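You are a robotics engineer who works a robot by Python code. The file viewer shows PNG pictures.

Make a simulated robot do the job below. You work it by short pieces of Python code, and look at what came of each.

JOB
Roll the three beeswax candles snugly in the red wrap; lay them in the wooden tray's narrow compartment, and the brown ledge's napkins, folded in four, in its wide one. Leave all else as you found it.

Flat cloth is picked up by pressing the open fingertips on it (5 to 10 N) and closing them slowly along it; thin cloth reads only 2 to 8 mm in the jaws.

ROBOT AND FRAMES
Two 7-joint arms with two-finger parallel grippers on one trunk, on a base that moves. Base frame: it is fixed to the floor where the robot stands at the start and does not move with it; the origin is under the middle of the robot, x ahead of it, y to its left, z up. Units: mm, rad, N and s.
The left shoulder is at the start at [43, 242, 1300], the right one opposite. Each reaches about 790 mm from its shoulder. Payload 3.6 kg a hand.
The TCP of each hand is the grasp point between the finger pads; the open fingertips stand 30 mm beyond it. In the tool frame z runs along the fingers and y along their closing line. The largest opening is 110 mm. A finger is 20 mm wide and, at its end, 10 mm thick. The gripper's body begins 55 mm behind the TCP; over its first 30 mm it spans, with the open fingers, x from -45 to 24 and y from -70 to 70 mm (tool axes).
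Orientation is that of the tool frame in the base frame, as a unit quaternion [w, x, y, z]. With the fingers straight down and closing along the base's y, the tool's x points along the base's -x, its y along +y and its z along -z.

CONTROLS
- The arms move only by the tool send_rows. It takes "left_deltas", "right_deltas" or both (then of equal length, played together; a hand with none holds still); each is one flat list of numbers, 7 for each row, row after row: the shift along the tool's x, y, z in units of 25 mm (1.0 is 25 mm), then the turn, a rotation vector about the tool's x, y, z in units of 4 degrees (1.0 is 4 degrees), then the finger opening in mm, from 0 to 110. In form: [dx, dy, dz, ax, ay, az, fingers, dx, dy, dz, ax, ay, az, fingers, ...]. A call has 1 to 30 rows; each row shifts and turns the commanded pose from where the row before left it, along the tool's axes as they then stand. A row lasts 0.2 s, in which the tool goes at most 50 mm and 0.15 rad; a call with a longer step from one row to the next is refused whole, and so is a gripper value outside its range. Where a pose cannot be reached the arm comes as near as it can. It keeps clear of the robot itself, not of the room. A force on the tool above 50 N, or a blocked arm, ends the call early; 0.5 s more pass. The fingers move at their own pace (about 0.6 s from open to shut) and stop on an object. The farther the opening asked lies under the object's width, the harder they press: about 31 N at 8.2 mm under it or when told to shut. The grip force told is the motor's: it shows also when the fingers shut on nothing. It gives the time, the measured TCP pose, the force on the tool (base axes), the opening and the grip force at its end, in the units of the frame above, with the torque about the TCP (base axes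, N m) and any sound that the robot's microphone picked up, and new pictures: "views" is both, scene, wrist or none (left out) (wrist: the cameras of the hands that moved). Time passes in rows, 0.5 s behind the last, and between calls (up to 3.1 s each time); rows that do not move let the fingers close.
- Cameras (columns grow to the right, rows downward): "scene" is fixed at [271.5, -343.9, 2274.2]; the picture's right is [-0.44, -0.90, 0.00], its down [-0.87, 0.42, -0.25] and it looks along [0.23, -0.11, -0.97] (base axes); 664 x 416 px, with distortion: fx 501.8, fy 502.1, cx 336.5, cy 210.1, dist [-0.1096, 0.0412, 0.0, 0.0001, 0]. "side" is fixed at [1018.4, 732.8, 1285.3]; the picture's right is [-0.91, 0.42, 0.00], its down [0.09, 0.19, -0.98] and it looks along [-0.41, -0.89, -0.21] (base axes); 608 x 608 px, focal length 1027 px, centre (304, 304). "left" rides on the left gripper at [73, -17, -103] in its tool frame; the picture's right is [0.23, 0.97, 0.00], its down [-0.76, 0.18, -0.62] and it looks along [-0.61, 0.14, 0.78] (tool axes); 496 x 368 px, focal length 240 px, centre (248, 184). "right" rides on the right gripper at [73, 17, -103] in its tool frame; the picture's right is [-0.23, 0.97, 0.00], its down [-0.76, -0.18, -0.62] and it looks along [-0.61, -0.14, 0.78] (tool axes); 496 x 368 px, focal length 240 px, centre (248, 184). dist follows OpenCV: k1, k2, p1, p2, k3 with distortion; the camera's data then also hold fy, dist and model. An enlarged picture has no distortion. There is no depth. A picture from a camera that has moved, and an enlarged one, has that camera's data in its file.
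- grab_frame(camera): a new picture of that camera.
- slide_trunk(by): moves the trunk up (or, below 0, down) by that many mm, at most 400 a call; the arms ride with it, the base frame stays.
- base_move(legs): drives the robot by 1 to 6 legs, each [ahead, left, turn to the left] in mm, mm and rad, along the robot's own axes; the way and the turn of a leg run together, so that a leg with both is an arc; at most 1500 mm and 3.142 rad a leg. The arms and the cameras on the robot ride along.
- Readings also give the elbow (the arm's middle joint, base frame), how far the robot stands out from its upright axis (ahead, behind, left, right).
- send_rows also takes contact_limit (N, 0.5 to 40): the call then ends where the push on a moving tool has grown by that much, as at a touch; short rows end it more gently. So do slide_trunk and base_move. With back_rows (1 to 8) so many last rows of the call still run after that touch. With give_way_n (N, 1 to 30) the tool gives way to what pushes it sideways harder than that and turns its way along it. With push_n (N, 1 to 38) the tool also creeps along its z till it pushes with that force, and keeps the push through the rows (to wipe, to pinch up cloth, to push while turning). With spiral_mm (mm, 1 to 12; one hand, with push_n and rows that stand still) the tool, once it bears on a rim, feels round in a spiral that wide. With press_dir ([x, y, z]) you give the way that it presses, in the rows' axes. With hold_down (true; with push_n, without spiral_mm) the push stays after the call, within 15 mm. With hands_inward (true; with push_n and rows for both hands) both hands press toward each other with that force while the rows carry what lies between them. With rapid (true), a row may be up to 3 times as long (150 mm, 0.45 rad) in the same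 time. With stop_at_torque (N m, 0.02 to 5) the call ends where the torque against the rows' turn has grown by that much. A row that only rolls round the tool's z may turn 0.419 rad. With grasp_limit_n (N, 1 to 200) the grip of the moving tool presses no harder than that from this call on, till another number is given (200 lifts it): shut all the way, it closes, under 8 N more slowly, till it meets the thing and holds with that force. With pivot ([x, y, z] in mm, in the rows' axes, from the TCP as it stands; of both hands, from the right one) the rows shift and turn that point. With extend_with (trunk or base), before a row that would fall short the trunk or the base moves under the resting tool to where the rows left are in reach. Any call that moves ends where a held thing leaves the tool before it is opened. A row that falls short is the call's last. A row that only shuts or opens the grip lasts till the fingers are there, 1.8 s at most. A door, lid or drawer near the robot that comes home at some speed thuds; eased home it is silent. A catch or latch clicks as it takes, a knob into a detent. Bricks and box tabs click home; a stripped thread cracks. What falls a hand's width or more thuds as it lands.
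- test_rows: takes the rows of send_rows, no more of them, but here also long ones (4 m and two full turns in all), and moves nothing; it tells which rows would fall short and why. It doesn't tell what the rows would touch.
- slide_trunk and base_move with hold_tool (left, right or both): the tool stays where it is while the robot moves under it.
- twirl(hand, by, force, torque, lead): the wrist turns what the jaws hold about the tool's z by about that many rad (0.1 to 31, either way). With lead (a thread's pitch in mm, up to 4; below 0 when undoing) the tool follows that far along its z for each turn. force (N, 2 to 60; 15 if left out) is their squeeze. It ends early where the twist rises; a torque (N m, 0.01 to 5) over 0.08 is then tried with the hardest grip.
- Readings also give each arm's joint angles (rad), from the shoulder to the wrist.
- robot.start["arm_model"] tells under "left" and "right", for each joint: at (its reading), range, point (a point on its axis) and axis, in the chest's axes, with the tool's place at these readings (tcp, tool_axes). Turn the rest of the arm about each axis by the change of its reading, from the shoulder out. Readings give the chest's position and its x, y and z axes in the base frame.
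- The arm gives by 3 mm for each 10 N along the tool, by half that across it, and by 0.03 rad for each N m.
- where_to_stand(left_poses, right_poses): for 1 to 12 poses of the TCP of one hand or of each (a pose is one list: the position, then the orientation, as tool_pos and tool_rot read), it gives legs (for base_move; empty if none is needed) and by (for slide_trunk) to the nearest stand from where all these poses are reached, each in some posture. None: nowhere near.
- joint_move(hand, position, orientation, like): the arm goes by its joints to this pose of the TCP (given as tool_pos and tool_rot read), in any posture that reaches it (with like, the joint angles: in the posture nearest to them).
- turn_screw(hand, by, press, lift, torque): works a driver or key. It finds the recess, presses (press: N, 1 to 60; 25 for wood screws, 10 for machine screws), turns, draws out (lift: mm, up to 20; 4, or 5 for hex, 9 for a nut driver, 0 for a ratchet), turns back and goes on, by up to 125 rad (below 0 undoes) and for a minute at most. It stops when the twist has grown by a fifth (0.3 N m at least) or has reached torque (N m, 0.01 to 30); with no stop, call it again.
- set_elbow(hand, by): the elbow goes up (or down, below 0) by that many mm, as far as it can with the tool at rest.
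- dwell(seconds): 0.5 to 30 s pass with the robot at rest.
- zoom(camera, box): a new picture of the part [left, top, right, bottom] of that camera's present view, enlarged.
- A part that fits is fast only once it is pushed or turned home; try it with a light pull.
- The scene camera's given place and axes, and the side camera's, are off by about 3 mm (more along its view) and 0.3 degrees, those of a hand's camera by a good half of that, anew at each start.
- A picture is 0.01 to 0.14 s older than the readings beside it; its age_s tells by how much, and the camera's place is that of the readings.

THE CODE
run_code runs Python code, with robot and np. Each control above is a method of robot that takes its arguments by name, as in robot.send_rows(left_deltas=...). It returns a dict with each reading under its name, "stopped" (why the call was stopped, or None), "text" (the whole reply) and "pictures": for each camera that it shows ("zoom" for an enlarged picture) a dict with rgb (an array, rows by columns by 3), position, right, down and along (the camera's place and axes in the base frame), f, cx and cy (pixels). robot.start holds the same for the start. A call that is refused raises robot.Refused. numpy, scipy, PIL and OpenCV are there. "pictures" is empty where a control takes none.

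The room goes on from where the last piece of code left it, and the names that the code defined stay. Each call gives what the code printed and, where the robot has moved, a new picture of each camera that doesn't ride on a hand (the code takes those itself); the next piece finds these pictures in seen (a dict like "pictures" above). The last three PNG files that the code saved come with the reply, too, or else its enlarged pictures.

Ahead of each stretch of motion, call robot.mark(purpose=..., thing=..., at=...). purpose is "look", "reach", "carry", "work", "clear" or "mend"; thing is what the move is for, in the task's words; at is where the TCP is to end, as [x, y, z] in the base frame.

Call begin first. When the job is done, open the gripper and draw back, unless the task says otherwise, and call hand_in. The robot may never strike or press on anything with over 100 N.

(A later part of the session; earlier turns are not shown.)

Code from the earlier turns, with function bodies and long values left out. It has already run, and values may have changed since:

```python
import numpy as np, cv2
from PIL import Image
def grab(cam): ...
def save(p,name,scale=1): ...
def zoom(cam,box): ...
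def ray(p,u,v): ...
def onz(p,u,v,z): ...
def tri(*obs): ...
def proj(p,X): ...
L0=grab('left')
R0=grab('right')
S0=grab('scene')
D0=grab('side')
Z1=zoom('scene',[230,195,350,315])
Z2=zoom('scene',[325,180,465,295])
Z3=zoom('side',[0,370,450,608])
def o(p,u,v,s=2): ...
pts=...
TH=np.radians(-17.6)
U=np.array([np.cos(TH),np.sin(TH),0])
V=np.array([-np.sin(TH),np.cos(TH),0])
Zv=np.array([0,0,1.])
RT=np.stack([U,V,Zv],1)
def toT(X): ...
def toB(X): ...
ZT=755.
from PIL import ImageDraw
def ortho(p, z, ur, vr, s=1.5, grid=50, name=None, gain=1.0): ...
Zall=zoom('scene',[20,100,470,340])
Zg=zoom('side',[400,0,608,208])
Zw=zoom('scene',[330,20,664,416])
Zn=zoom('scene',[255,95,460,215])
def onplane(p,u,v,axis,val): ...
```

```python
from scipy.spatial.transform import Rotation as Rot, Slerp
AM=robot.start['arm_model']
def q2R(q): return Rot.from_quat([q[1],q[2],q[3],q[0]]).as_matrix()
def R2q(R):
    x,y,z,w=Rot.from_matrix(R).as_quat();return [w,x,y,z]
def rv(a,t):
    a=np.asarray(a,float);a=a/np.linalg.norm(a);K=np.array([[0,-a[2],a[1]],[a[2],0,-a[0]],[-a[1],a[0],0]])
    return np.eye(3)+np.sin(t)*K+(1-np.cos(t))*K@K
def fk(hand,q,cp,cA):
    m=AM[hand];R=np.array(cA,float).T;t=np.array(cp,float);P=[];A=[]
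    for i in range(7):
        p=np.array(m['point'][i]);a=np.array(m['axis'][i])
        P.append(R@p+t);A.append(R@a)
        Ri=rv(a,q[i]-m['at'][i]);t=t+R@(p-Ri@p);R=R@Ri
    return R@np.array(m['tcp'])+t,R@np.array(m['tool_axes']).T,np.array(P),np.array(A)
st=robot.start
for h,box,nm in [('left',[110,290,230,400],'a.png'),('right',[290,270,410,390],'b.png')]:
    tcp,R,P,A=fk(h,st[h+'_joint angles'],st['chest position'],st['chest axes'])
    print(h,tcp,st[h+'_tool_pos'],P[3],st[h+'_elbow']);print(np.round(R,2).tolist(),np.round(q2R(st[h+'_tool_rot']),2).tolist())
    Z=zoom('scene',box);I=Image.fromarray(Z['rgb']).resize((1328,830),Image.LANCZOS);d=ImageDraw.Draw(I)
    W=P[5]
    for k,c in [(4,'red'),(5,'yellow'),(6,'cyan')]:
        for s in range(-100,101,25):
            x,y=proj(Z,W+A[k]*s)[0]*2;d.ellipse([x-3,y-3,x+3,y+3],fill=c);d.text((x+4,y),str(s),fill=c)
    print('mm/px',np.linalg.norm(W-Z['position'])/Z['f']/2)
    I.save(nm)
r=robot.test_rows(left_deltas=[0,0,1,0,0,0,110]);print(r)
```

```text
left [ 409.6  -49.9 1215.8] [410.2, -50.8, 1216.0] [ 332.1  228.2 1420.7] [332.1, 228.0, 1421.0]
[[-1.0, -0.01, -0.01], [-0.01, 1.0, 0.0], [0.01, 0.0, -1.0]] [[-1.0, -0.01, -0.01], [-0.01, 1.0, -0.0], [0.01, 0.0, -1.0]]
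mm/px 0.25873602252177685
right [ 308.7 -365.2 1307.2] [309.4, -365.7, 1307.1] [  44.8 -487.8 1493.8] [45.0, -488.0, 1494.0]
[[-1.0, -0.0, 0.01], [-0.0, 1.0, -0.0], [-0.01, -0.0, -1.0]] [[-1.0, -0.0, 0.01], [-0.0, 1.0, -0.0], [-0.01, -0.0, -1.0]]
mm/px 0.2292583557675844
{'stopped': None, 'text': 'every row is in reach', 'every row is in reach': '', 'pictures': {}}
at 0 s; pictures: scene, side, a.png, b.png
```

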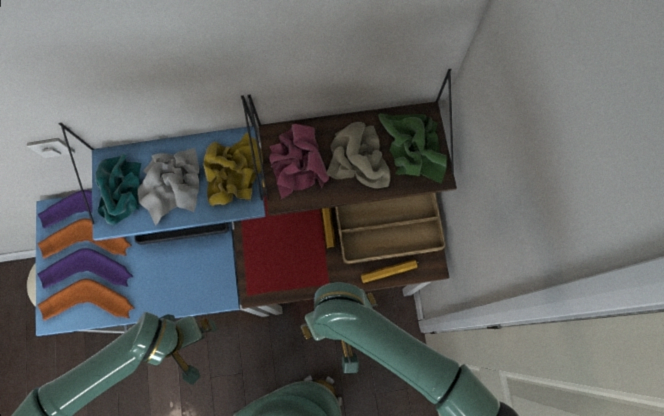

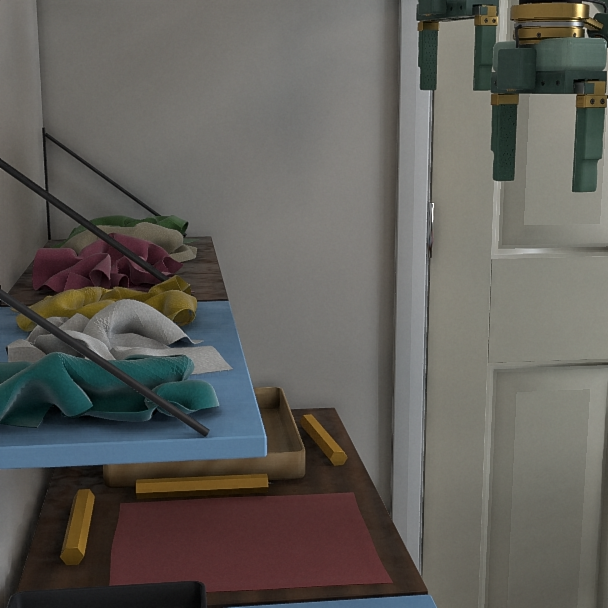

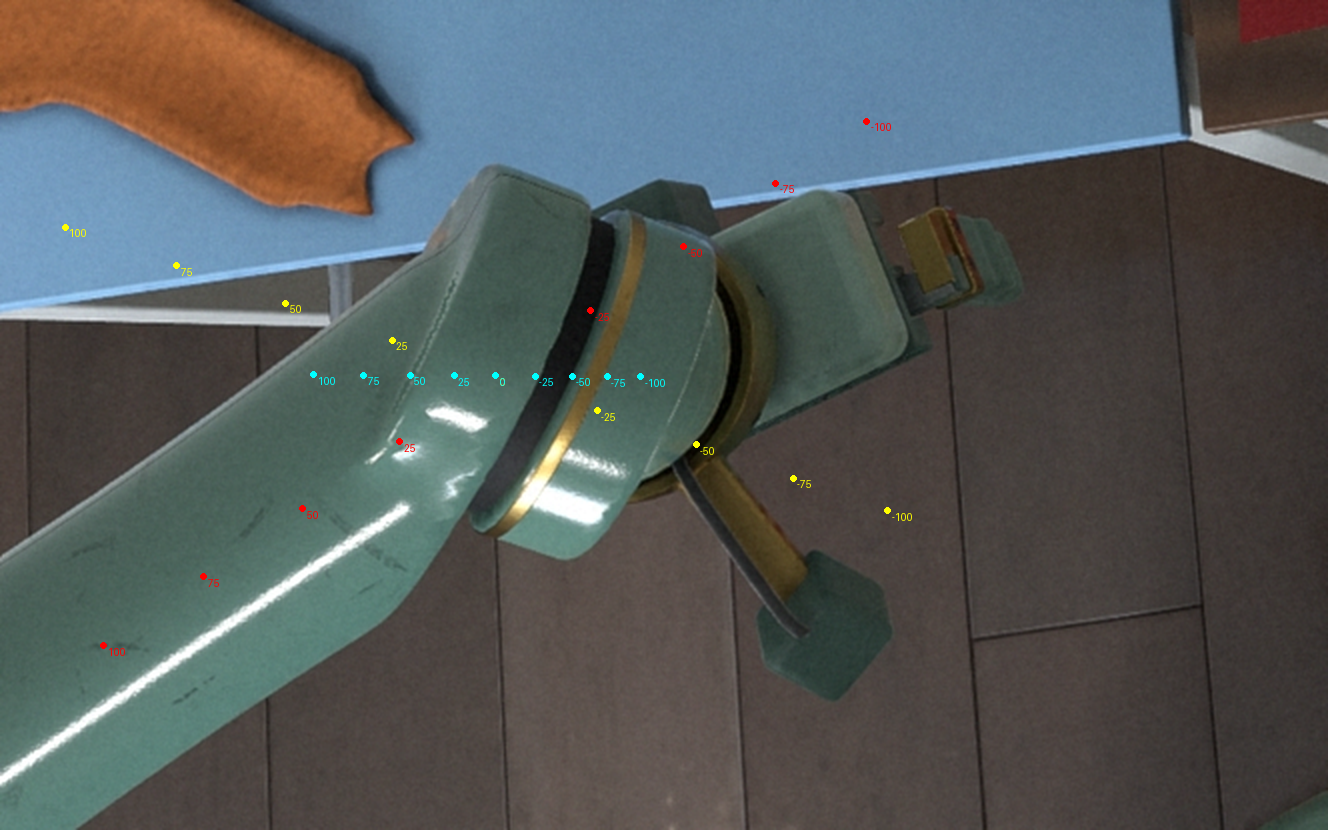

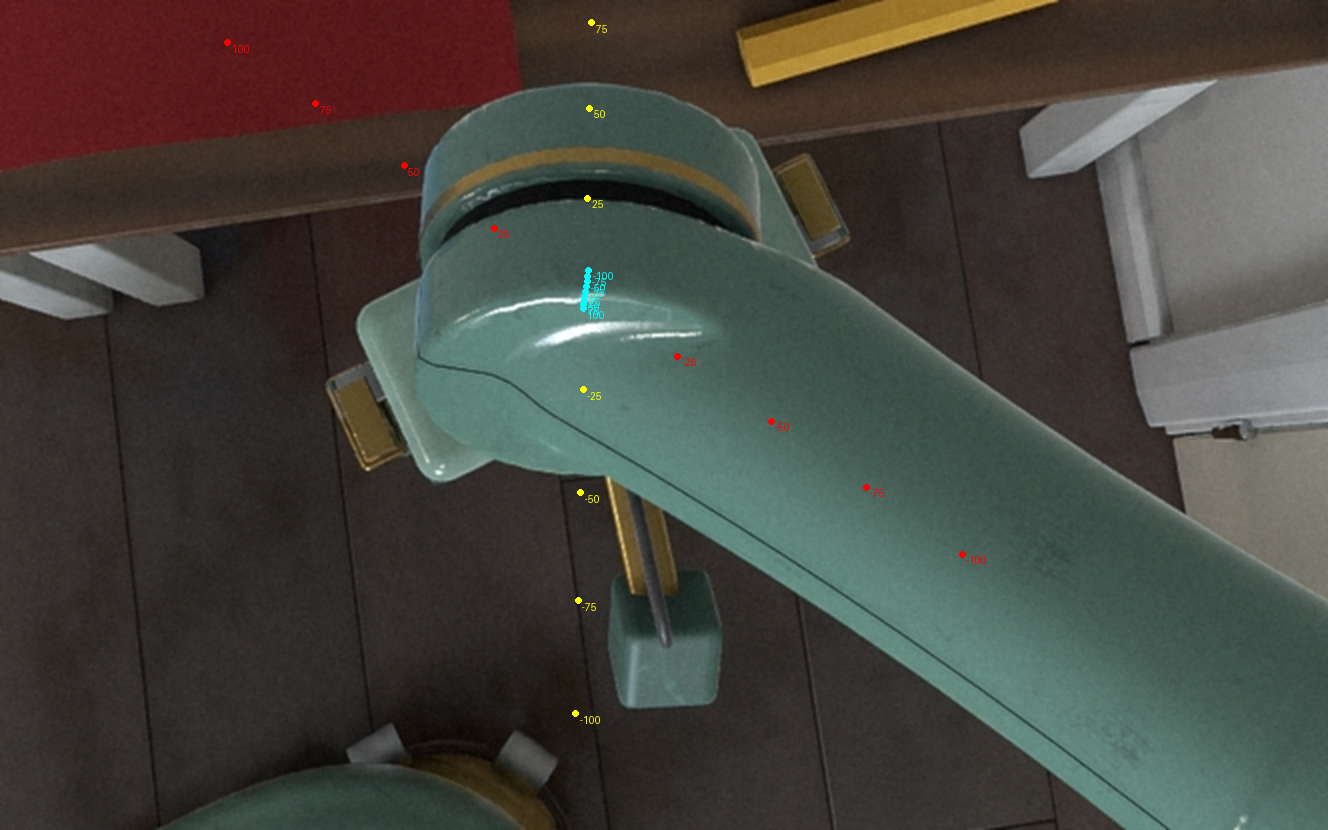

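```python
R0T=np.diag([-1.,1,-1])
def ori(yaw=0,back=0,side=0):
    r=np.radians
    return rv([1,0,0],-r(side))@rv([0,1,0],-r(back))@rv([0,0,1],r(yaw))@R0T
# poses are (fingertip-centre in table frame, R in table frame)
def PT(u,v,z,yaw=0,back=0,side=0): return (np.array([u,v,z],float),ori(yaw,back,side))
def tcpB(P): return toB(P[0]-30*P[1][:,2]), RT@P[1]
def plist(P):
    p,R=tcpB(P);return [float(x) for x in list(p)+R2q(R)]
ST=dict(robot.start)
def upd(r):
    for k,v in r.items():
        if k not in('pictures',): ST[k]=v
def cur(h):
    R=RT.T@q2R(ST[h+'_tool_rot']);return (toT(ST[h+'_tool_pos'])+30*R[:,2],R)
def angs(R):
    M=R@R0T.T
    a=Rot.from_matrix(M).as_euler('XYZ',degrees=True)
    return np.array([a[2],-a[1],-a[0]])
def show(r=None):
    if r is not None:
        upd(r);print('stopped:',r.get('stopped'),'t',r.get('time'))
        for k in r:
            if 'sound' in k or 'short' in k: print(k,r[k])
    for h in('left','right'):
        p,R=cur(h)
        print(h[0],'tip',p,'yaw/back/side',angs(R),'w',ST[h+'_grip_width'],'gf',ST[h+'_finger_force'],'F',toT(ST[h+'_force']),'elb',toT(ST[h+'_elbow']).round(),'q',np.round(ST[h+'_joint angles'],2).tolist())
Lp=[PT(875,-168,760,-90,30),PT(820,-40,755,0,30),PT(540,-40,755,0,45)]
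Rp=[PT(542,-435,758,90,0),PT(722,-270,758,0,25),PT(820,-205,755,0,30),PT(540,-205,755,0,45),PT(770,-455,770,0,40)]
r=robot.where_to_stand(left_poses=[plist(p) for p in Lp],right_poses=[plist(p) for p in Rp]);print(r)
r=robot.where_to_stand(right_poses=[plist(p) for p in Rp+[PT(875,-168,760,90,30)]]);print(r)
print(robot.start['text'])
```

```text
{'stopped': None, 'text': 'legs: None\nby: None', 'legs': None, 'by': None, 'pictures': {}}
{'stopped': None, 'text': 'legs: [[225.0, -75.0, 0.0]]\nby: -100.0', 'legs': [[225.0, -75.0, 0.0]], 'by': -100.0, 'pictures': {}}
time: 0.0
left_tool_pos: [410.2, -50.8, 1216.0]
left_tool_rot: [-0.003, -0.003, 1.0, 0.0]
left_force: [0.0, 0.0, 0.0]
left_torque: [0.0, 0.0, 0.0]
left_grip_width: 110.0
left_finger_force: 0.0
left_joint angles: [2.047, 0.049, -1.73, 1.489, -1.696, 1.784, -2.304]
left_elbow: [332.1, 228.0, 1421.0]
right_tool_pos: [309.4, -365.7, 1307.1]
right_tool_rot: [0.005, -0.002, 1.0, -0.002]
right_force: [0.0, 0.0, 0.0]
right_torque: [0.0, 0.0, 0.0]
right_grip_width: 110.0
right_finger_force: 0.1
right_joint angles: [0.206, 2.217, 0.18, 2.093, 2.854, -1.824, 1.086]
right_elbow: [45.0, -488.0, 1494.0]
trunk travel left (down, up): [-414.0, 349.0]
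robot x, y, heading: [-2.7, 1.5, 0.0]
stands out: [470.0, 270.0, 300.0, 570.0]
chest position: [23.9, -0.3, 1300.7]
chest axes: [[0.9979, 0.0, -0.0651], [0.0, 1.0, 0.0002], [0.0651, -0.0002, 0.9979]]
at 0 s; pictures: scene, side
```

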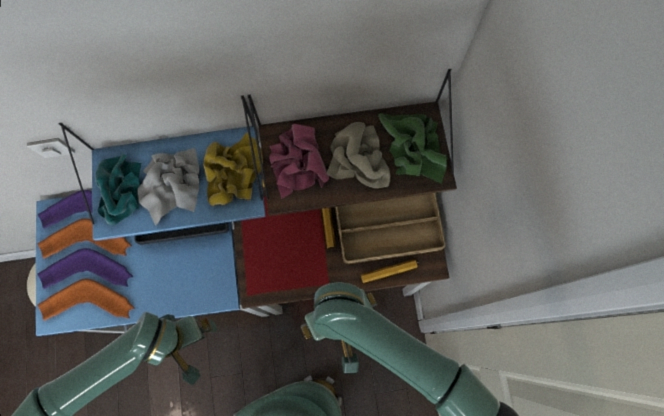

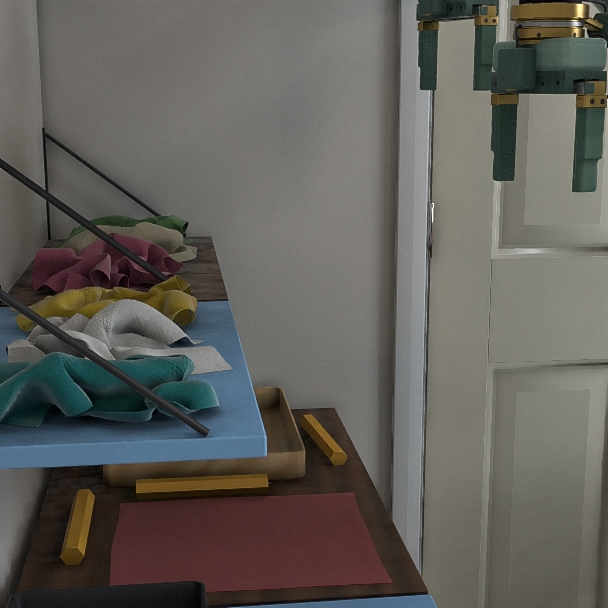

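```python
def chestT(st=None):
    st=st or ST
    return toT(st['chest position']),toT(np.array(st['chest axes']))
def fkT(h,q,ch): return fk(h,q,ch[0],ch[1])
RNG={h:np.array(AM[h]['range']) for h in AM}
def ik(h,P,q0,ch,elb=None,it=60,wel=0.0):
    q=np.array(q0,float);pt=P[0]-30*P[1][:,2]
    for i in range(it):
        p,R,Pj,A=fkT(h,q,ch)
        e=np.r_[(pt-p)/200,Rot.from_matrix(P[1]@R.T).as_rotvec()]
        J=np.vstack([np.cross(A,p-Pj).T/200,A.T])
        if np.linalg.norm(e)<1e-4 and (elb is None or i>25): break
        n=np.linalg.norm(e)
        if n>0.4:e=e*0.4/n
        w=np.ones(7)
        for rep in range(2):
            Jw=J*w;Ji=Jw.T@np.linalg.inv(Jw@Jw.T+1e-4*np.eye(6));dq=w*(Ji@e)
            if elb is not None:
                Je=np.zeros((3,7));Je[:,:3]=np.cross(A[:3],Pj[3]-Pj[:3]).T/200
                nv=np.linalg.svd(J)[2][-1];g=Je@nv
                dq=dq+nv*np.clip(g@((elb-Pj[3])/200)/(g@g+0.05),-.15,.15)*(0.7 if i<it-10 else 0)
            bad=((q+dq<RNG[h][:,0]+.02)&(dq<0))|((q+dq>RNG[h][:,1]-.02)&(dq>0))
            if not bad.any():break
            w[bad]=0
        q=np.clip(q+dq,RNG[h][:,0]+.005,RNG[h][:,1]-.005)
    p,R,Pj,A=fkT(h,q,ch)
    return q,np.linalg.norm(pt-p)+200*np.linalg.norm(Rot.from_matrix(P[1]@R.T).as_rotvec()),Pj
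BOX={'ledge':([691,-609,1031],[945,334,1047]),'table':([494,-613,725],[931,665,755]),'wallR':([-600,-700,0],[1000,-618,2500]),'wallB':([942,-700,0],[1100,900,2500]),
     'tray':([582,-611,755],[870,-300,797]),'bin':([728,45,755],[915,345,800])}
def dbox(X,b):
    lo,hi=np.array(b[0]),np.array(b[1]);d=np.maximum(lo-X,X-hi)
    return np.linalg.norm(np.maximum(d,0),axis=1)+np.minimum(d.max(1),0)
def dseg(X,a,b):
    a=np.array(a,float);b=np.array(b,float);t=np.clip((X-a)@(b-a)/((b-a)@(b-a)),0,1);return np.linalg.norm(X-a-t[:,None]*(b-a),axis=1)
RODS=[([735,v,1047],[940,v,1215]) for v in(-603,-123,-108,328)]
def handsph(h,P,w=40):
    s=1 if h=='right' else -1
    L=[[0,0,-190,53],[0,0,-150,42],[0,0,-120,40],[80,19*s,-112,21],[55,13*s,-120,10],[-33,0,-75,15],[-33,0,-95,15]]
    for y in(-55,-25,0,25,55):
        for x in(-14,14):
            for z in(-65,-95):L.append([x,y,z,11])
    for sg in(-1,1):L.append([0,sg*(w/2+8),-55,11])
    L=np.array(L,float);return (P[0]-30*P[1][:,2])+L[:,:3]@P[1].T,L[:,3]
def armsph(Pj):
    t=np.linspace(0,1,9)[:,None]
    X=np.vstack([Pj[1]+t*(Pj[3]-Pj[1]),Pj[3]+t*(Pj[5]-Pj[3])]);r=np.r_[np.full(9,58),np.linspace(55,43,9)];r[8]=65
    return X,r
def clear(h,P,Pj=None,w=40):
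    X,r=handsph(h,P,w);nh=len(r)
    if Pj is not None:
        X2,r2=armsph(Pj);X=np.vstack([X,X2]);r=np.r_[r,r2]
    out={}
    for k,b in BOX.items():
        d=dbox(X,b)-r;i=d.argmin();out[k]=(round(d[i]),'h%d'%i if i<nh else 'a%d'%(i-nh))
    d=np.min([dseg(X,a,b) for a,b in RODS],0)-r-4;i=d.argmin();out['rod']=(round(d[i]),'h%d'%i if i<nh else 'a%d'%(i-nh))
    return out
def worst(c,n=2): return sorted(c.items(),key=lambda kv:kv[1][0])[:n]
def mkchest(u,v,hd,z):
    Rz=rv([0,0,1],np.radians(hd));A=np.array(robot.start['chest axes'])@Rz.T
    return np.array([u,v,z])+Rz@np.array([26.,0,0]),A
def scan(h,P,ch,sgn):
    res=[];rs=np.random.RandomState(0)
    s=1 if h=='left' else -1
    for k in range(14):
        q0=RNG[h][:,0]+(RNG[h][:,1]-RNG[h][:,0])*rs.uniform(.2,.8,7);q0[5]=sgn*abs(q0[5])
        q,e,Pj=ik(h,P,q0,ch,it=50)
        if e<1 and q[5]*sgn>0: res.append((Pj[3][2],q,Pj))
    res.sort(key=lambda x:x[0])
    for z,q,Pj in res[::max(1,len(res)//3)]: print('   elb',Pj[3].round(),np.round(q,2).tolist(),worst(clear(h,P,Pj)))
ch=mkchest(225,-40,0,1150)
for h,Ps,sg in(('left',Lp,1),('right',Rp+[PT(875,-168,760,90,30),PT(875,-168,760,-90,30),PT(542,-435,758,-90,0)],-1)):
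    for P in Ps:
        print(h,P[0],angs(P[1]));scan(h,P,ch,sg)
```

```text
left [ 875. -168.  760.] [-90.  30.   0.]
left [820. -40. 755.] [ 0. 30.  0.]
   elb [473. 124. 923.] [0.71, -0.2, -0.59, 1.11, 2.58, 1.58, -2.97] [('ledge', (32, 'h0')), ('bin', (32, 'h25'))]
   elb [ 559.  193. 1026.] [1.24, 0.07, -1.64, 1.11, -2.78, 1.32, -2.23] [('ledge', (19, 'a14')), ('bin', (32, 'h25'))]
   elb [ 560.  193. 1029.] [1.25, 0.06, -1.65, 1.11, -2.76, 1.31, -2.22] [('ledge', (18, 'a14')), ('bin', (32, 'h25'))]
   elb [ 562.  192. 1036.] [1.28, 0.06, -1.71, 1.11, -2.72, 1.28, -2.19] [('ledge', (16, 'a14')), ('bin', (32, 'h25'))]
   elb [ 578.  163. 1104.] [1.55, -0.05, -2.22, 1.11, -2.25, 0.97, -1.87] [('ledge', (-8, 'a14')), ('bin', (32, 'h25'))]
left [540. -40. 755.] [ 0. 45.  0.]
   elb [433. 244. 884.] [0.63, 0.23, -1.67, 2.07, 2.01, 2.35, -2.42] [('table', (51, 'h27')), ('tray', (219, 'h7'))]
   elb [121.  80. 902.] [-0.56, -0.34, -0.68, 2.07, 1.9, 1.12, -2.99] [('table', (51, 'h27')), ('tray', (219, 'h7'))]
right [ 542. -435.  758.] [90. -0.  0.]
   elb [ 389. -217.  866.] [0.4, -0.28, 0.82, 2.08, 0.8, -2.85, -1.3] [('tray', (37, 'h27')), ('table', (77, 'h27'))]
   elb [ 411. -195.  883.] [0.49, -0.35, 0.93, 2.08, 0.49, -2.64, -1.61] [('tray', (37, 'h27')), ('table', (77, 'h27'))]
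   elb [ 315. -584. 1079.] [0.39, 1.38, -0.82, 2.08, 1.59, -1.49, -0.46] [('wallR', (-31, 'a8')), ('tray', (37, 'h27'))]
right [ 722. -270.  758.] [ 0. 25.  0.]
   elb [ 368. -347.  859.] [0.3, 0.23, -0.24, 1.86, 0.81, -1.95, 0.92] [('tray', (27, 'h27')), ('ledge', (43, 'h0'))]
   elb [ 365. -202.  861.] [0.29, -0.28, 0.2, 1.86, 0.4, -1.93, 0.36] [('tray', (27, 'h27')), ('ledge', (43, 'h0'))]
   elb [ 368. -185.  867.] [0.3, -0.34, 0.26, 1.86, 0.35, -1.91, 0.29] [('tray', (27, 'h27')), ('ledge', (43, 'h0'))]
right [ 820. -205.  755.] [ 0. 30.  0.]
   elb [ 433. -261.  882.] [0.52, -0.05, -0.19, 1.44, 0.44, -1.65, 0.69] [('ledge', (32, 'h0')), ('tray', (41, 'h9'))]
   elb [ 426. -190.  893.] [0.51, -0.31, 0.13, 1.44, 0.17, -1.58, 0.38] [('ledge', (32, 'h0')), ('tray', (41, 'h9'))]
   elb [ 426. -185.  894.] [0.52, -0.33, 0.16, 1.44, 0.15, -1.58, 0.36] [('ledge', (32, 'h0')), ('tray', (41, 'h9'))]
right [ 540. -205.  755.] [ 0. 45.  0.]
   elb [ 122. -321.  876.] [-0.52, 0.17, -0.41, 2.39, -0.07, -1.26, 0.81] [('table', (51, 'h27')), ('tray', (102, 'h7'))]
   elb [ 106. -280.  882.] [-0.57, 0.03, -0.33, 2.39, -0.06, -1.18, 0.61] [('table', (51, 'h27')), ('tray', (102, 'h7'))]
   elb [  95. -207.  900.] [-0.64, -0.22, -0.21, 2.39, 0.01, -1.07, 0.26] [('table', (51, 'h27')), ('tray', (102, 'h7'))]
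   elb [ 328. -489.  921.] [0.28, 0.81, -1.32, 2.39, 0.18, -1.81, 1.99] [('table', (51, 'h27')), ('wallR', (64, 'a8'))]
right [ 770. -455.  770.] [ 0. 40.  0.]
   elb [ 392. -306.  861.] [0.39, 0.03, 0.54, 1.65, 0.7, -1.6, -0.07] [('tray', (9, 'h3')), ('table', (51, 'h3'))]
   elb [ 429. -254.  880.] [0.53, -0.15, 0.78, 1.65, 0.56, -1.65, -0.31] [('tray', (9, 'h3')), ('table', (51, 'h3'))]
   elb [ 496. -198.  949.] [0.88, -0.36, 1.28, 1.65, 0.26, -1.6, -0.76] [('tray', (9, 'h3')), ('table', (51, 'h3'))]
   elb [ 570. -214. 1087.] [1.48, -0.3, 2.07, 1.65, -0.19, -1.3, -1.48] [('tray', (9, 'h3')), ('ledge', (44, 'a13'))]
right [ 875. -168.  760.] [90. 30.  0.]
   elb [ 486. -241.  925.] [0.74, -0.11, -0.23, 1.08, 0.36, -1.49, -0.87] [('ledge', (27, 'h0')), ('table', (49, 'h23'))]
   elb [ 477. -194.  931.] [0.73, -0.29, 0.09, 1.08, 0.09, -1.44, -1.09] [('ledge', (27, 'h0')), ('table', (49, 'h23'))]
   elb [ 476. -180.  935.] [0.73, -0.35, 0.19, 1.08, 0.01, -1.41, -1.16] [('ledge', (27, 'h0')), ('table', (49, 'h23'))]
   elb [ 573. -336. 1088.] [1.48, 0.26, -2.03, 1.08, 1.35, -0.9, -0.15] [('ledge', (-24, 'a13')), ('table', (49, 'h23'))]
right [ 875. -168.  760.] [-90.  30.   0.]
   elb [ 481. -217.  926.] [0.73, -0.2, -0.07, 1.08, 0.23, -1.47, 2.16] [('ledge', (27, 'h0')), ('table', (49, 'h7'))]
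   elb [ 490. -254.  927.] [0.75, -0.06, -0.32, 1.08, 0.43, -1.49, 2.33] [('ledge', (27, 'h0')), ('table', (49, 'h7'))]
   elb [ 476. -183.  934.] [0.73, -0.34, 0.17, 1.08, 0.02, -1.42, 1.99] [('ledge', (27, 'h0')), ('table', (49, 'h7'))]
   elb [ 511. -307.  950.] [0.88, 0.15, -0.76, 1.08, 0.74, -1.44, 2.58] [('ledge', (27, 'h0')), ('table', (49, 'h7'))]
right [ 542. -435.  758.] [-90.  -0.   0.]
   elb [ 276. -415.  866.] [-0.01, 0.42, 0.27, 2.08, 1.77, -2.86, 2.84] [('tray', (37, 'h28')), ('table', (77, 'h27'))]
   elb [ 396. -209.  871.] [0.43, -0.3, 0.86, 2.08, 0.68, -2.77, 1.73] [('tray', (37, 'h28')), ('table', (77, 'h27'))]
   elb [ 410. -196.  882.] [0.49, -0.35, 0.93, 2.08, 0.5, -2.65, 1.55] [('tray', (37, 'h28')), ('table', (77, 'h27'))]
   elb [ 352. -584. 1138.] [1.75, 1.38, -2.31, 2.08, 1.58, -1.19, 2.68] [('wallR', (-31, 'a8')), ('tray', (37, 'h28'))]
at 0 s; pictures: none, as the robot has not moved
```

```python
tg=toB([225,-15,0])[:2]-np.array([-2.7,1.5]);th=TH
Rm=rv([0,0,1],-th/2)[:2,:2];al=Rm@tg/(np.sin(th/2)/(th/2));print(al)
robot.mark(purpose='reach',thing='beeswax candle',at=[float(x) for x in toB([542,-435,788])])
r=robot.base_move(legs=[[float(al[0]),float(al[1]),float(th)]]);show(r);print(r['text'])
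if not r['stopped']:
    r=robot.slide_trunk(by=-100);show(r);print(r['text'])
print(chestT())
```

```text
[223.8 -50.5]
stopped: None t 3.2
l tip [ 636.2  -65.5 1186. ] yaw/back/side [ 0.4 -0.3  0.1] w 110.0 gf 0.0 F [ 0.1 -0.2 -0.2] elb [ 559.  213. 1421.] q [2.05, 0.05, -1.73, 1.49, -1.7, 1.78, -2.31]
r tip [ 536.2 -380.4 1277.1] yaw/back/side [0.4 0.6 0.1] w 110.0 gf 0.0 F [ 0.1  0.3 -0.2] elb [ 272. -502. 1494.] q [0.2, 2.22, 0.18, 2.09, 2.85, -1.82, 1.08]
time: 3.2
left_tool_pos: [586.8, -254.8, 1216.0]
left_tool_rot: [-0.003, 0.15, 0.989, 0.0]
left_force: [0.0, -0.2, -0.2]
left_torque: [0.03, -0.01, 0.0]
left_grip_width: 110.0
left_finger_force: 0.0
left_joint angles: [2.047, 0.047, -1.73, 1.487, -1.696, 1.784, -2.306]
left_elbow: [597.0, 34.0, 1421.0]
right_tool_pos: [395.8, -524.6, 1307.1]
right_tool_rot: [0.005, 0.15, 0.989, -0.002]
right_force: [0.2, 0.3, -0.2]
right_torque: [-0.04, 0.02, 0.0]
right_grip_width: 110.0
right_finger_force: 0.0
right_joint angles: [0.204, 2.218, 0.182, 2.091, 2.854, -1.824, 1.084]
right_elbow: [107.0, -561.0, 1494.0]
trunk travel left (down, up): [-414.0, 349.0]
robot x, y, heading: [213.5, -83.8, -0.31]
stands out: [470.0, 300.0, 300.0, 570.0]
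chest position: [233.4, -90.2, 1300.8]
chest axes: [[0.9516, -0.3006, -0.0646], [0.3013, 0.9535, 0.0002], [0.0615, -0.0196, 0.9979]]
stopped: None t 5.0
l tip [ 635.9  -65.3 1086.8] yaw/back/side [ 0.4 -0.2  0.1] w 110.0 gf 0.0 F [-0.2 -0.2 -0.1] elb [ 577.  217. 1334.] q [2.17, 0.06, -1.75, 1.59, -1.62, 1.72, -2.21]
r tip [ 549.4 -381.4 1167.6] yaw/back/side [ 0.2 -1.2  0.4] w 110.0 gf 0.1 F [-0.2  0.3 -0.2] elb [ 293. -503. 1392.] q [0.3, 2.22, 0.14, 2.13, 2.86, -1.83, 1.09]
time: 5.0
left_tool_pos: [586.5, -254.5, 1116.8]
left_tool_rot: [-0.002, 0.15, 0.989, -0.001]
left_force: [-0.2, -0.1, -0.1]
left_torque: [0.02, -0.04, 0.0]
left_grip_width: 110.0
left_finger_force: 0.0
left_joint angles: [2.171, 0.059, -1.749, 1.588, -1.625, 1.716, -2.21]
left_elbow: [615.8, 31.9, 1334.0]
right_tool_pos: [409.0, -529.6, 1197.6]
right_tool_rot: [-0.011, 0.151, 0.988, -0.002]
right_force: [-0.1, 0.3, -0.2]
right_torque: [-0.04, -0.01, 0.01]
right_grip_width: 110.0
right_finger_force: 0.1
right_joint angles: [0.3, 2.218, 0.14, 2.126, 2.862, -1.827, 1.087]
right_elbow: [127.0, -567.8, 1392.1]
trunk travel left (down, up): [-314.0, 449.0]
robot x, y, heading: [213.5, -83.8, -0.31]
stands out: [470.0, 300.0, 300.0, 570.0]
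chest position: [257.5, -97.5, 1201.0]
chest axes: [[0.9449, -0.2985, -0.1346], [0.3013, 0.9535, 0.0001], [0.1283, -0.0406, 0.9909]]
the right hand was carried 14.0 mm aside
(array([ 274.9,  -15.1, 1201. ]), array([[ 1. ,  0. , -0.1],
       [-0. ,  1. ,  0. ],
       [ 0.1,  0. ,  1. ]]))
at 5 s; pictures: scene, side
```

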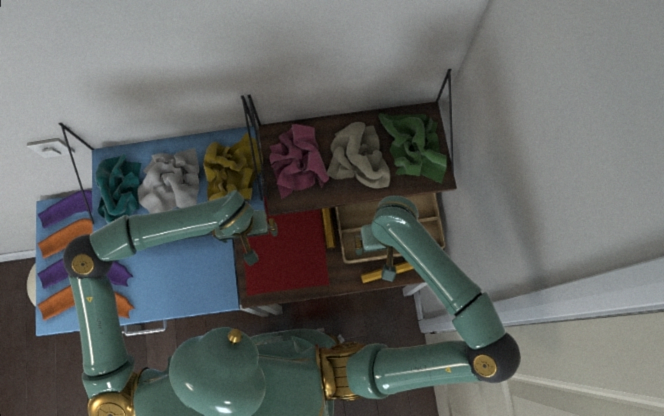

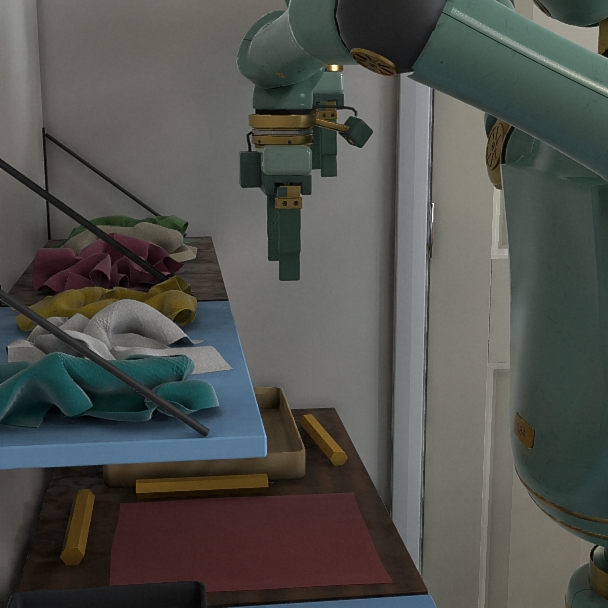

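```python
Zw=zoom('scene',[390,270,530,400]);save(Zw,'a.png',2)
Zd=zoom('side',[360,180,608,428]);save(Zd,'b.png',1.5)
for nm,(a,b) in {'frame outer floor':(838,640),'frame inner floor':(842,664),'door floor':(850,672),'door floor2':(852,690)}.items(): print(nm,toT(onz(S0,a/2,b/2,0)))
print('hinge',toT(tri(o(S0,990,654),(D0,432,230))[0]),tri(o(S0,990,654),(D0,432,230))[1])
print('panel corner',toT(tri(o(S0,1003,745),(D0,494,252))[0]),tri(o(S0,1003,745),(D0,494,252))[1])
print('panel corner',toT(tri(o(S0,1003,745),(D0,490,366))[0]),tri(o(S0,1003,745),(D0,490,366))[1])
Ze=zoom('scene',[440,320,540,400]);save(Ze,'c.png',1.5)
print(np.linalg.norm(np.array(ST['right_elbow'])-Ze['position'])/Ze['f']/1.5, proj(Ze,ST['right_elbow'])*1.5)
```

```text
frame outer floor [ 394.6 -622.7    0. ]
frame inner floor [ 341.4 -622.1    0. ]
door floor [ 321.4 -636.6    0. ]
door floor2 [ 282.2 -633.9    0. ]
hinge [ 333.8 -628.4 1048.9] [0.7, 0.7]
panel corner [ 223.8 -634.4 1009.1] [0.8, 0.8]
panel corner [ 200.7 -701.2  792.6] [1.6, 1.6]
0.25079204292824336 [[496.1 289. ]]
at 5 s; pictures: a.png, b.png, c.png
```

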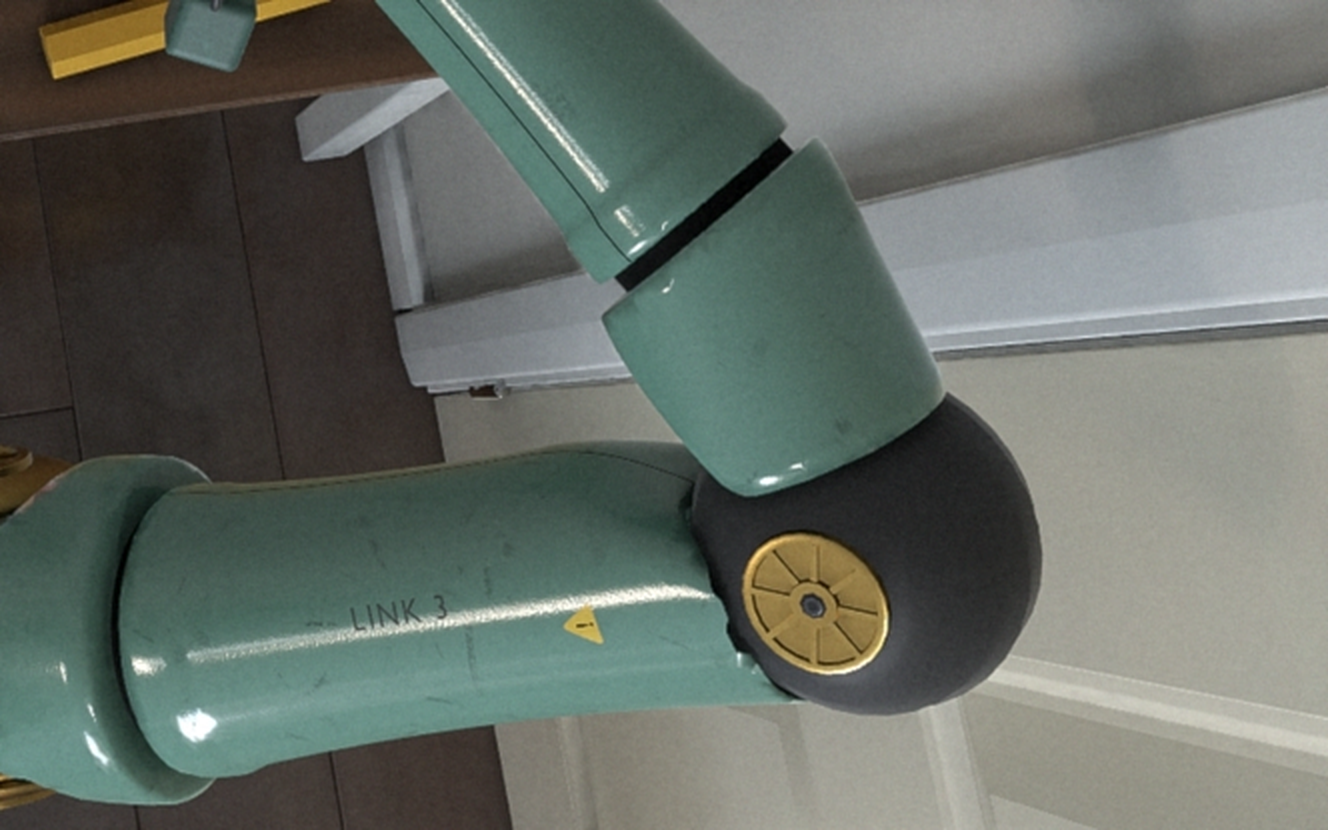

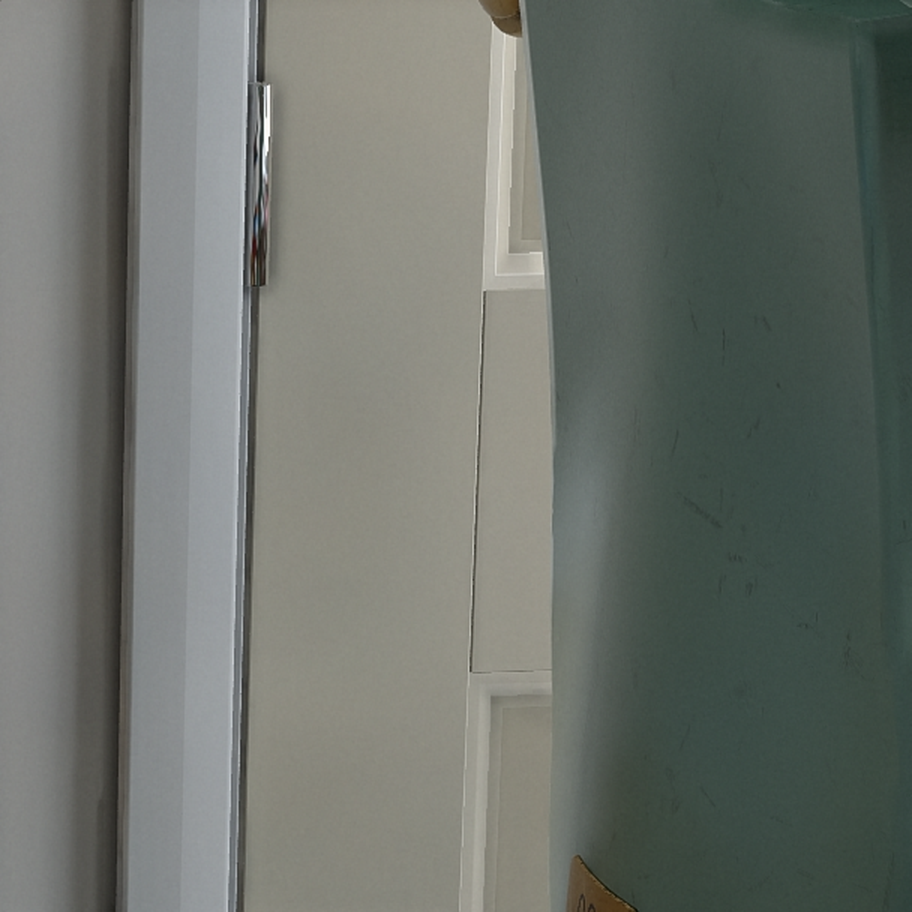

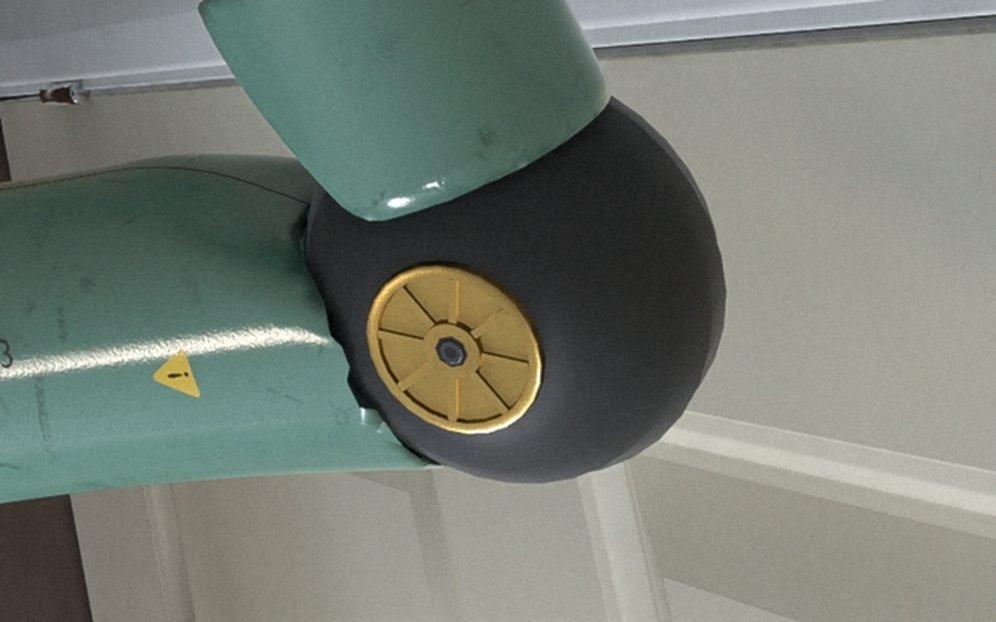

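```python
def fingerlines(h,P=None,w=None):
    P=P or cur(h);w=ST[h+'_grip_width'] if w is None else w;L=[]
    for sg in(-1,1):
        c=[[x,sg*(w/2+y),0] for x,y in((-10,0),(10,0),(10,10),(-10,10))]
        for i in range(4):
            L.append((c[i],c[(i+1)%4]));L.append((c[i],[c[i][0],c[i][1],-30]))
    return [(P[0]+P[1]@np.array(a),P[0]+P[1]@np.array(b)) for a,b in L]
def overlay(p,name,s=2,hands=('left','right'),ptsT=(),lines=()):
    I=Image.fromarray(p['rgb']);I=I.resize((int(I.width*s),int(I.height*s)),Image.LANCZOS);d=ImageDraw.Draw(I)
    LL=list(lines)
    for h in hands: LL+=fingerlines(h)
    for a,b in LL:
        xy=proj(p,toB([a,b]))*s;d.line([tuple(xy[0]),tuple(xy[1])],fill=(255,0,255))
    for i,X in enumerate(ptsT):
        x,y=proj(p,toB(X))[0]*s;d.ellipse([x-3,y-3,x+3,y+3],outline='cyan');d.text((x+5,y),str(i),fill='cyan')
    I.save(name)
overlay(zoom('side',[230,140,380,290]),'a.png',1.5)
overlay(grab('right'),'b.png',2,hands=('right',),ptsT=[[530,-350,776],[552,-520,776],[586,-305,797],[587,-605,797],[630,-271,766],[494,-613,755]])
BOX['wallR']=([-600,-700,0],[1000,-633,2500]);BOX['frame']=([340,-700,0],[396,-621,2500])
def armsph(Pj):
    t=np.linspace(0,1,9)[:,None]
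    X=np.vstack([Pj[1]+t*(Pj[3]-Pj[1]),Pj[3]+t*(Pj[5]-Pj[3])]);r=np.r_[np.full(9,52),np.linspace(53,43,9)]
    return X,r
def interp(P0,P1,t):
    return (P0[0]+t*(P1[0]-P0[0]),Rot.from_rotvec(t*Rot.from_matrix(P1[1]@P0[1].T).as_rotvec()).as_matrix()@P0[1])
def spline(Ps,n,ease=True,rw=250):
    # smooth path through the way poses, n steps
    from scipy.interpolate import PchipInterpolator
    d=[max(np.linalg.norm(b[0]-a[0]),rw*np.linalg.norm(Rot.from_matrix(b[1]@a[1].T).as_rotvec()),1e-3) for a,b in zip(Ps,Ps[1:])]
    s=np.r_[0,np.cumsum(d)];pos=PchipInterpolator(s,np.array([p[0] for p in Ps]));sl=Slerp(s,Rot.from_matrix([p[1] for p in Ps]))
    t=np.arange(1,n+1)/n
    if ease:t=0.5*t+0.5*(0.5-0.5*np.cos(np.pi*t))
    t=np.clip(t*s[-1],0,s[-1])
    return [(pos(x),sl(x).as_matrix()) for x in t]
def mkrows(P0,path,ws):
    out=[];p=P0[0]-30*P0[1][:,2];R=P0[1]
    if np.isscalar(ws):ws=[ws]*len(path)
    for P,w in zip(path,ws):
        p1=P[0]-30*P[1][:,2];dp=R.T@(p1-p);dr=Rot.from_matrix(R.T@P[1]).as_rotvec()
        out+=list(dp/25)+list(np.degrees(dr)/4)+[w];p,R=p1,P[1]
    return [float(x) for x in out]
def steps(rows):
    a=np.array(rows).reshape(-1,7);return round(np.linalg.norm(a[:,:3],axis=1).max()*25,1),round(np.radians(np.linalg.norm(a[:,3:6],axis=1).max()*4),3)
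def sim(h,path,q=None,every=3,w=40,verbose=True):
    q=np.array(ST[h+'_joint angles']) if q is None else q;ch=chestT();mn={}
    for i,P in enumerate(path):
        q,e,Pj=ik(h,P,q,ch);c=clear(h,P,Pj,w)
        for k,v in c.items():
            if k not in mn or v[0]<mn[k][0]:mn[k]=(v[0],v[1],i)
        if verbose and(i%every==0 or i==len(path)-1):print(i,P[0].round(),'e%.0f'%e,'elb',Pj[3].round(),np.round(q,2).tolist(),worst(c))
    print(h,'min',worst(mn,4));return q
for yaw in(96.5,-83.5):
    pr=spline([cur('right'),PT(541,-435,830,yaw,0)],15);sim('right',pr)
    rows=mkrows(cur('right'),pr,45);print(steps(rows),robot.test_rows(right_deltas=rows)['text'])
pl=spline([cur('left'),PT(520,90,900,0,35)],15);sim('left',pl)
rows=mkrows(cur('left'),pl,45);print(steps(rows),robot.test_rows(left_deltas=rows)['text'])
```

```text
0 [ 549. -383. 1155.] e0 elb [ 295. -512. 1380.] [0.29, 2.17, 0.14, 2.15, 2.81, -1.83, 1.05] [('frame', (65, 'a9')), ('wallR', (68, 'a9'))]
3 [ 548. -393. 1095.] e0 elb [ 306. -546. 1319.] [0.28, 1.95, 0.08, 2.25, 2.6, -1.86, 0.88] [('frame', (29, 'a9')), ('wallR', (34, 'a9'))]
6 [ 546. -406. 1013.] e0 elb [ 309. -567. 1237.] [0.53, 1.7, -0.33, 2.32, 2.31, -1.89, 0.53] [('frame', (9, 'a9')), ('wallR', (13, 'a9'))]
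9 [ 543. -419.  928.] e0 elb [ 309. -569. 1223.] [0.56, 1.68, -0.68, 2.29, 1.95, -1.58, -0.05] [('frame', (8, 'a9')), ('wallR', (11, 'a9'))]
12 [ 542. -430.  860.] e0 elb [ 317. -569. 1197.] [0.49, 1.61, -0.82, 2.2, 1.71, -1.4, -0.48] [('frame', (4, 'a9')), ('wallR', (11, 'a9'))]
14 [ 541. -435.  830.] e0 elb [ 320. -568. 1182.] [0.45, 1.56, -0.86, 2.14, 1.62, -1.33, -0.66] [('frame', (3, 'a9')), ('wallR', (12, 'a9'))]
right min [('frame', (3, 'a9', 13)), ('wallR', (11, 'a9', 9)), ('ledge', (80, 'h8', 9)), ('tray', (108, 'h27', 14))]
(np.float64(29.3), np.float64(0.144)) every row is in reach
0 [ 549. -383. 1155.] e0 elb [ 292. -506. 1388.] [0.3, 2.2, 0.11, 2.15, 2.81, -1.79, 1.13] [('frame', (71, 'a9')), ('wallR', (74, 'a9'))]
3 [ 548. -393. 1095.] e0 elb [ 297. -519. 1369.] [0.29, 2.14, -0.04, 2.25, 2.59, -1.61, 1.34] [('frame', (57, 'a9')), ('wallR', (61, 'a9'))]
6 [ 546. -406. 1013.] e0 elb [ 313. -533. 1345.] [0.2, 2.07, -0.22, 2.31, 2.27, -1.36, 1.65] [('frame', (39, 'a9')), ('wallR', (47, 'a9'))]
9 [ 543. -419.  928.] e0 elb [ 338. -548. 1306.] [-0.01, 1.97, -0.29, 2.28, 1.93, -1.17, 2.02] [('frame', (20, 'a9')), ('wallR', (32, 'a9'))]
12 [ 542. -430.  860.] e0 elb [ 347. -561. 1249.] [-0.26, 1.8, -0.19, 2.2, 1.69, -1.13, 2.35] [('frame', (7, 'a9')), ('wallR', (19, 'a9'))]
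14 [ 541. -435.  830.] e0 elb [ 341. -566. 1214.] [-0.48, 1.7, -0.0, 2.14, 1.61, -1.17, 2.47] [('frame', (2, 'a9')), ('wallR', (14, 'a9'))]
right min [('frame', (2, 'a9', 14)), ('wallR', (14, 'a9', 14)), ('ledge', (81, 'h24', 10)), ('tray', (108, 'h28', 14))]
(np.float64(29.3), np.float64(0.125)) every row is in reach
0 [ 631.  -59. 1080.] e0 elb [ 577.  224. 1333.] [2.17, 0.08, -1.75, 1.65, -1.65, 1.68, -2.16] [('ledge', (122, 'h27')), ('rod', (142, 'h5'))]
3 [ 611.  -32. 1046.] e0 elb [ 578.  251. 1329.] [2.16, 0.17, -1.79, 1.92, -1.78, 1.57, -1.92] [('ledge', (109, 'h5')), ('rod', (142, 'h7'))]
6 [ 583.    6. 1001.] e0 elb [ 578.  268. 1324.] [2.15, 0.22, -1.88, 2.23, -2.04, 1.49, -1.58] [('ledge', (108, 'h5')), ('rod', (167, 'h7'))]
9 [554.  45. 954.] e0 elb [ 585.  254. 1312.] [2.12, 0.17, -2.06, 2.48, -2.43, 1.53, -1.21] [('ledge', (137, 'h5')), ('rod', (215, 'h7'))]
12 [530.  76. 916.] e41 elb [ 516.   88. 1372.] [2.44, -0.4, -2.39, 2.48, -2.42, 1.05, -0.46] [('ledge', (173, 'h5')), ('table', (223, 'h28'))]
14 [520.  90. 900.] e59 elb [ 541.   90. 1334.] [2.29, -0.4, -2.44, 2.48, -2.56, 1.29, -0.41] [('ledge', (191, 'h5')), ('table', (205, 'h27'))]
left min [('ledge', (105, 'h5', 4)), ('rod', (140, 'h7', 1)), ('table', (205, 'h27', 14)), ('wallB', (262, 'h0', 0))]
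(np.float64(24.0), np.float64(0.053)) left hand would fall short: row 9, 10, 11, 12, 13, 14, 15 (row 9: the arm would meet the robot's body; short by 18.0 mm and 0.035 rad; the last pose is in reach with the trunk moved by 150.0 mm; with extend_with the robot looks for a place from which the rows are in reach)
at 5 s; pictures: scene, side, a.png, b.png
```

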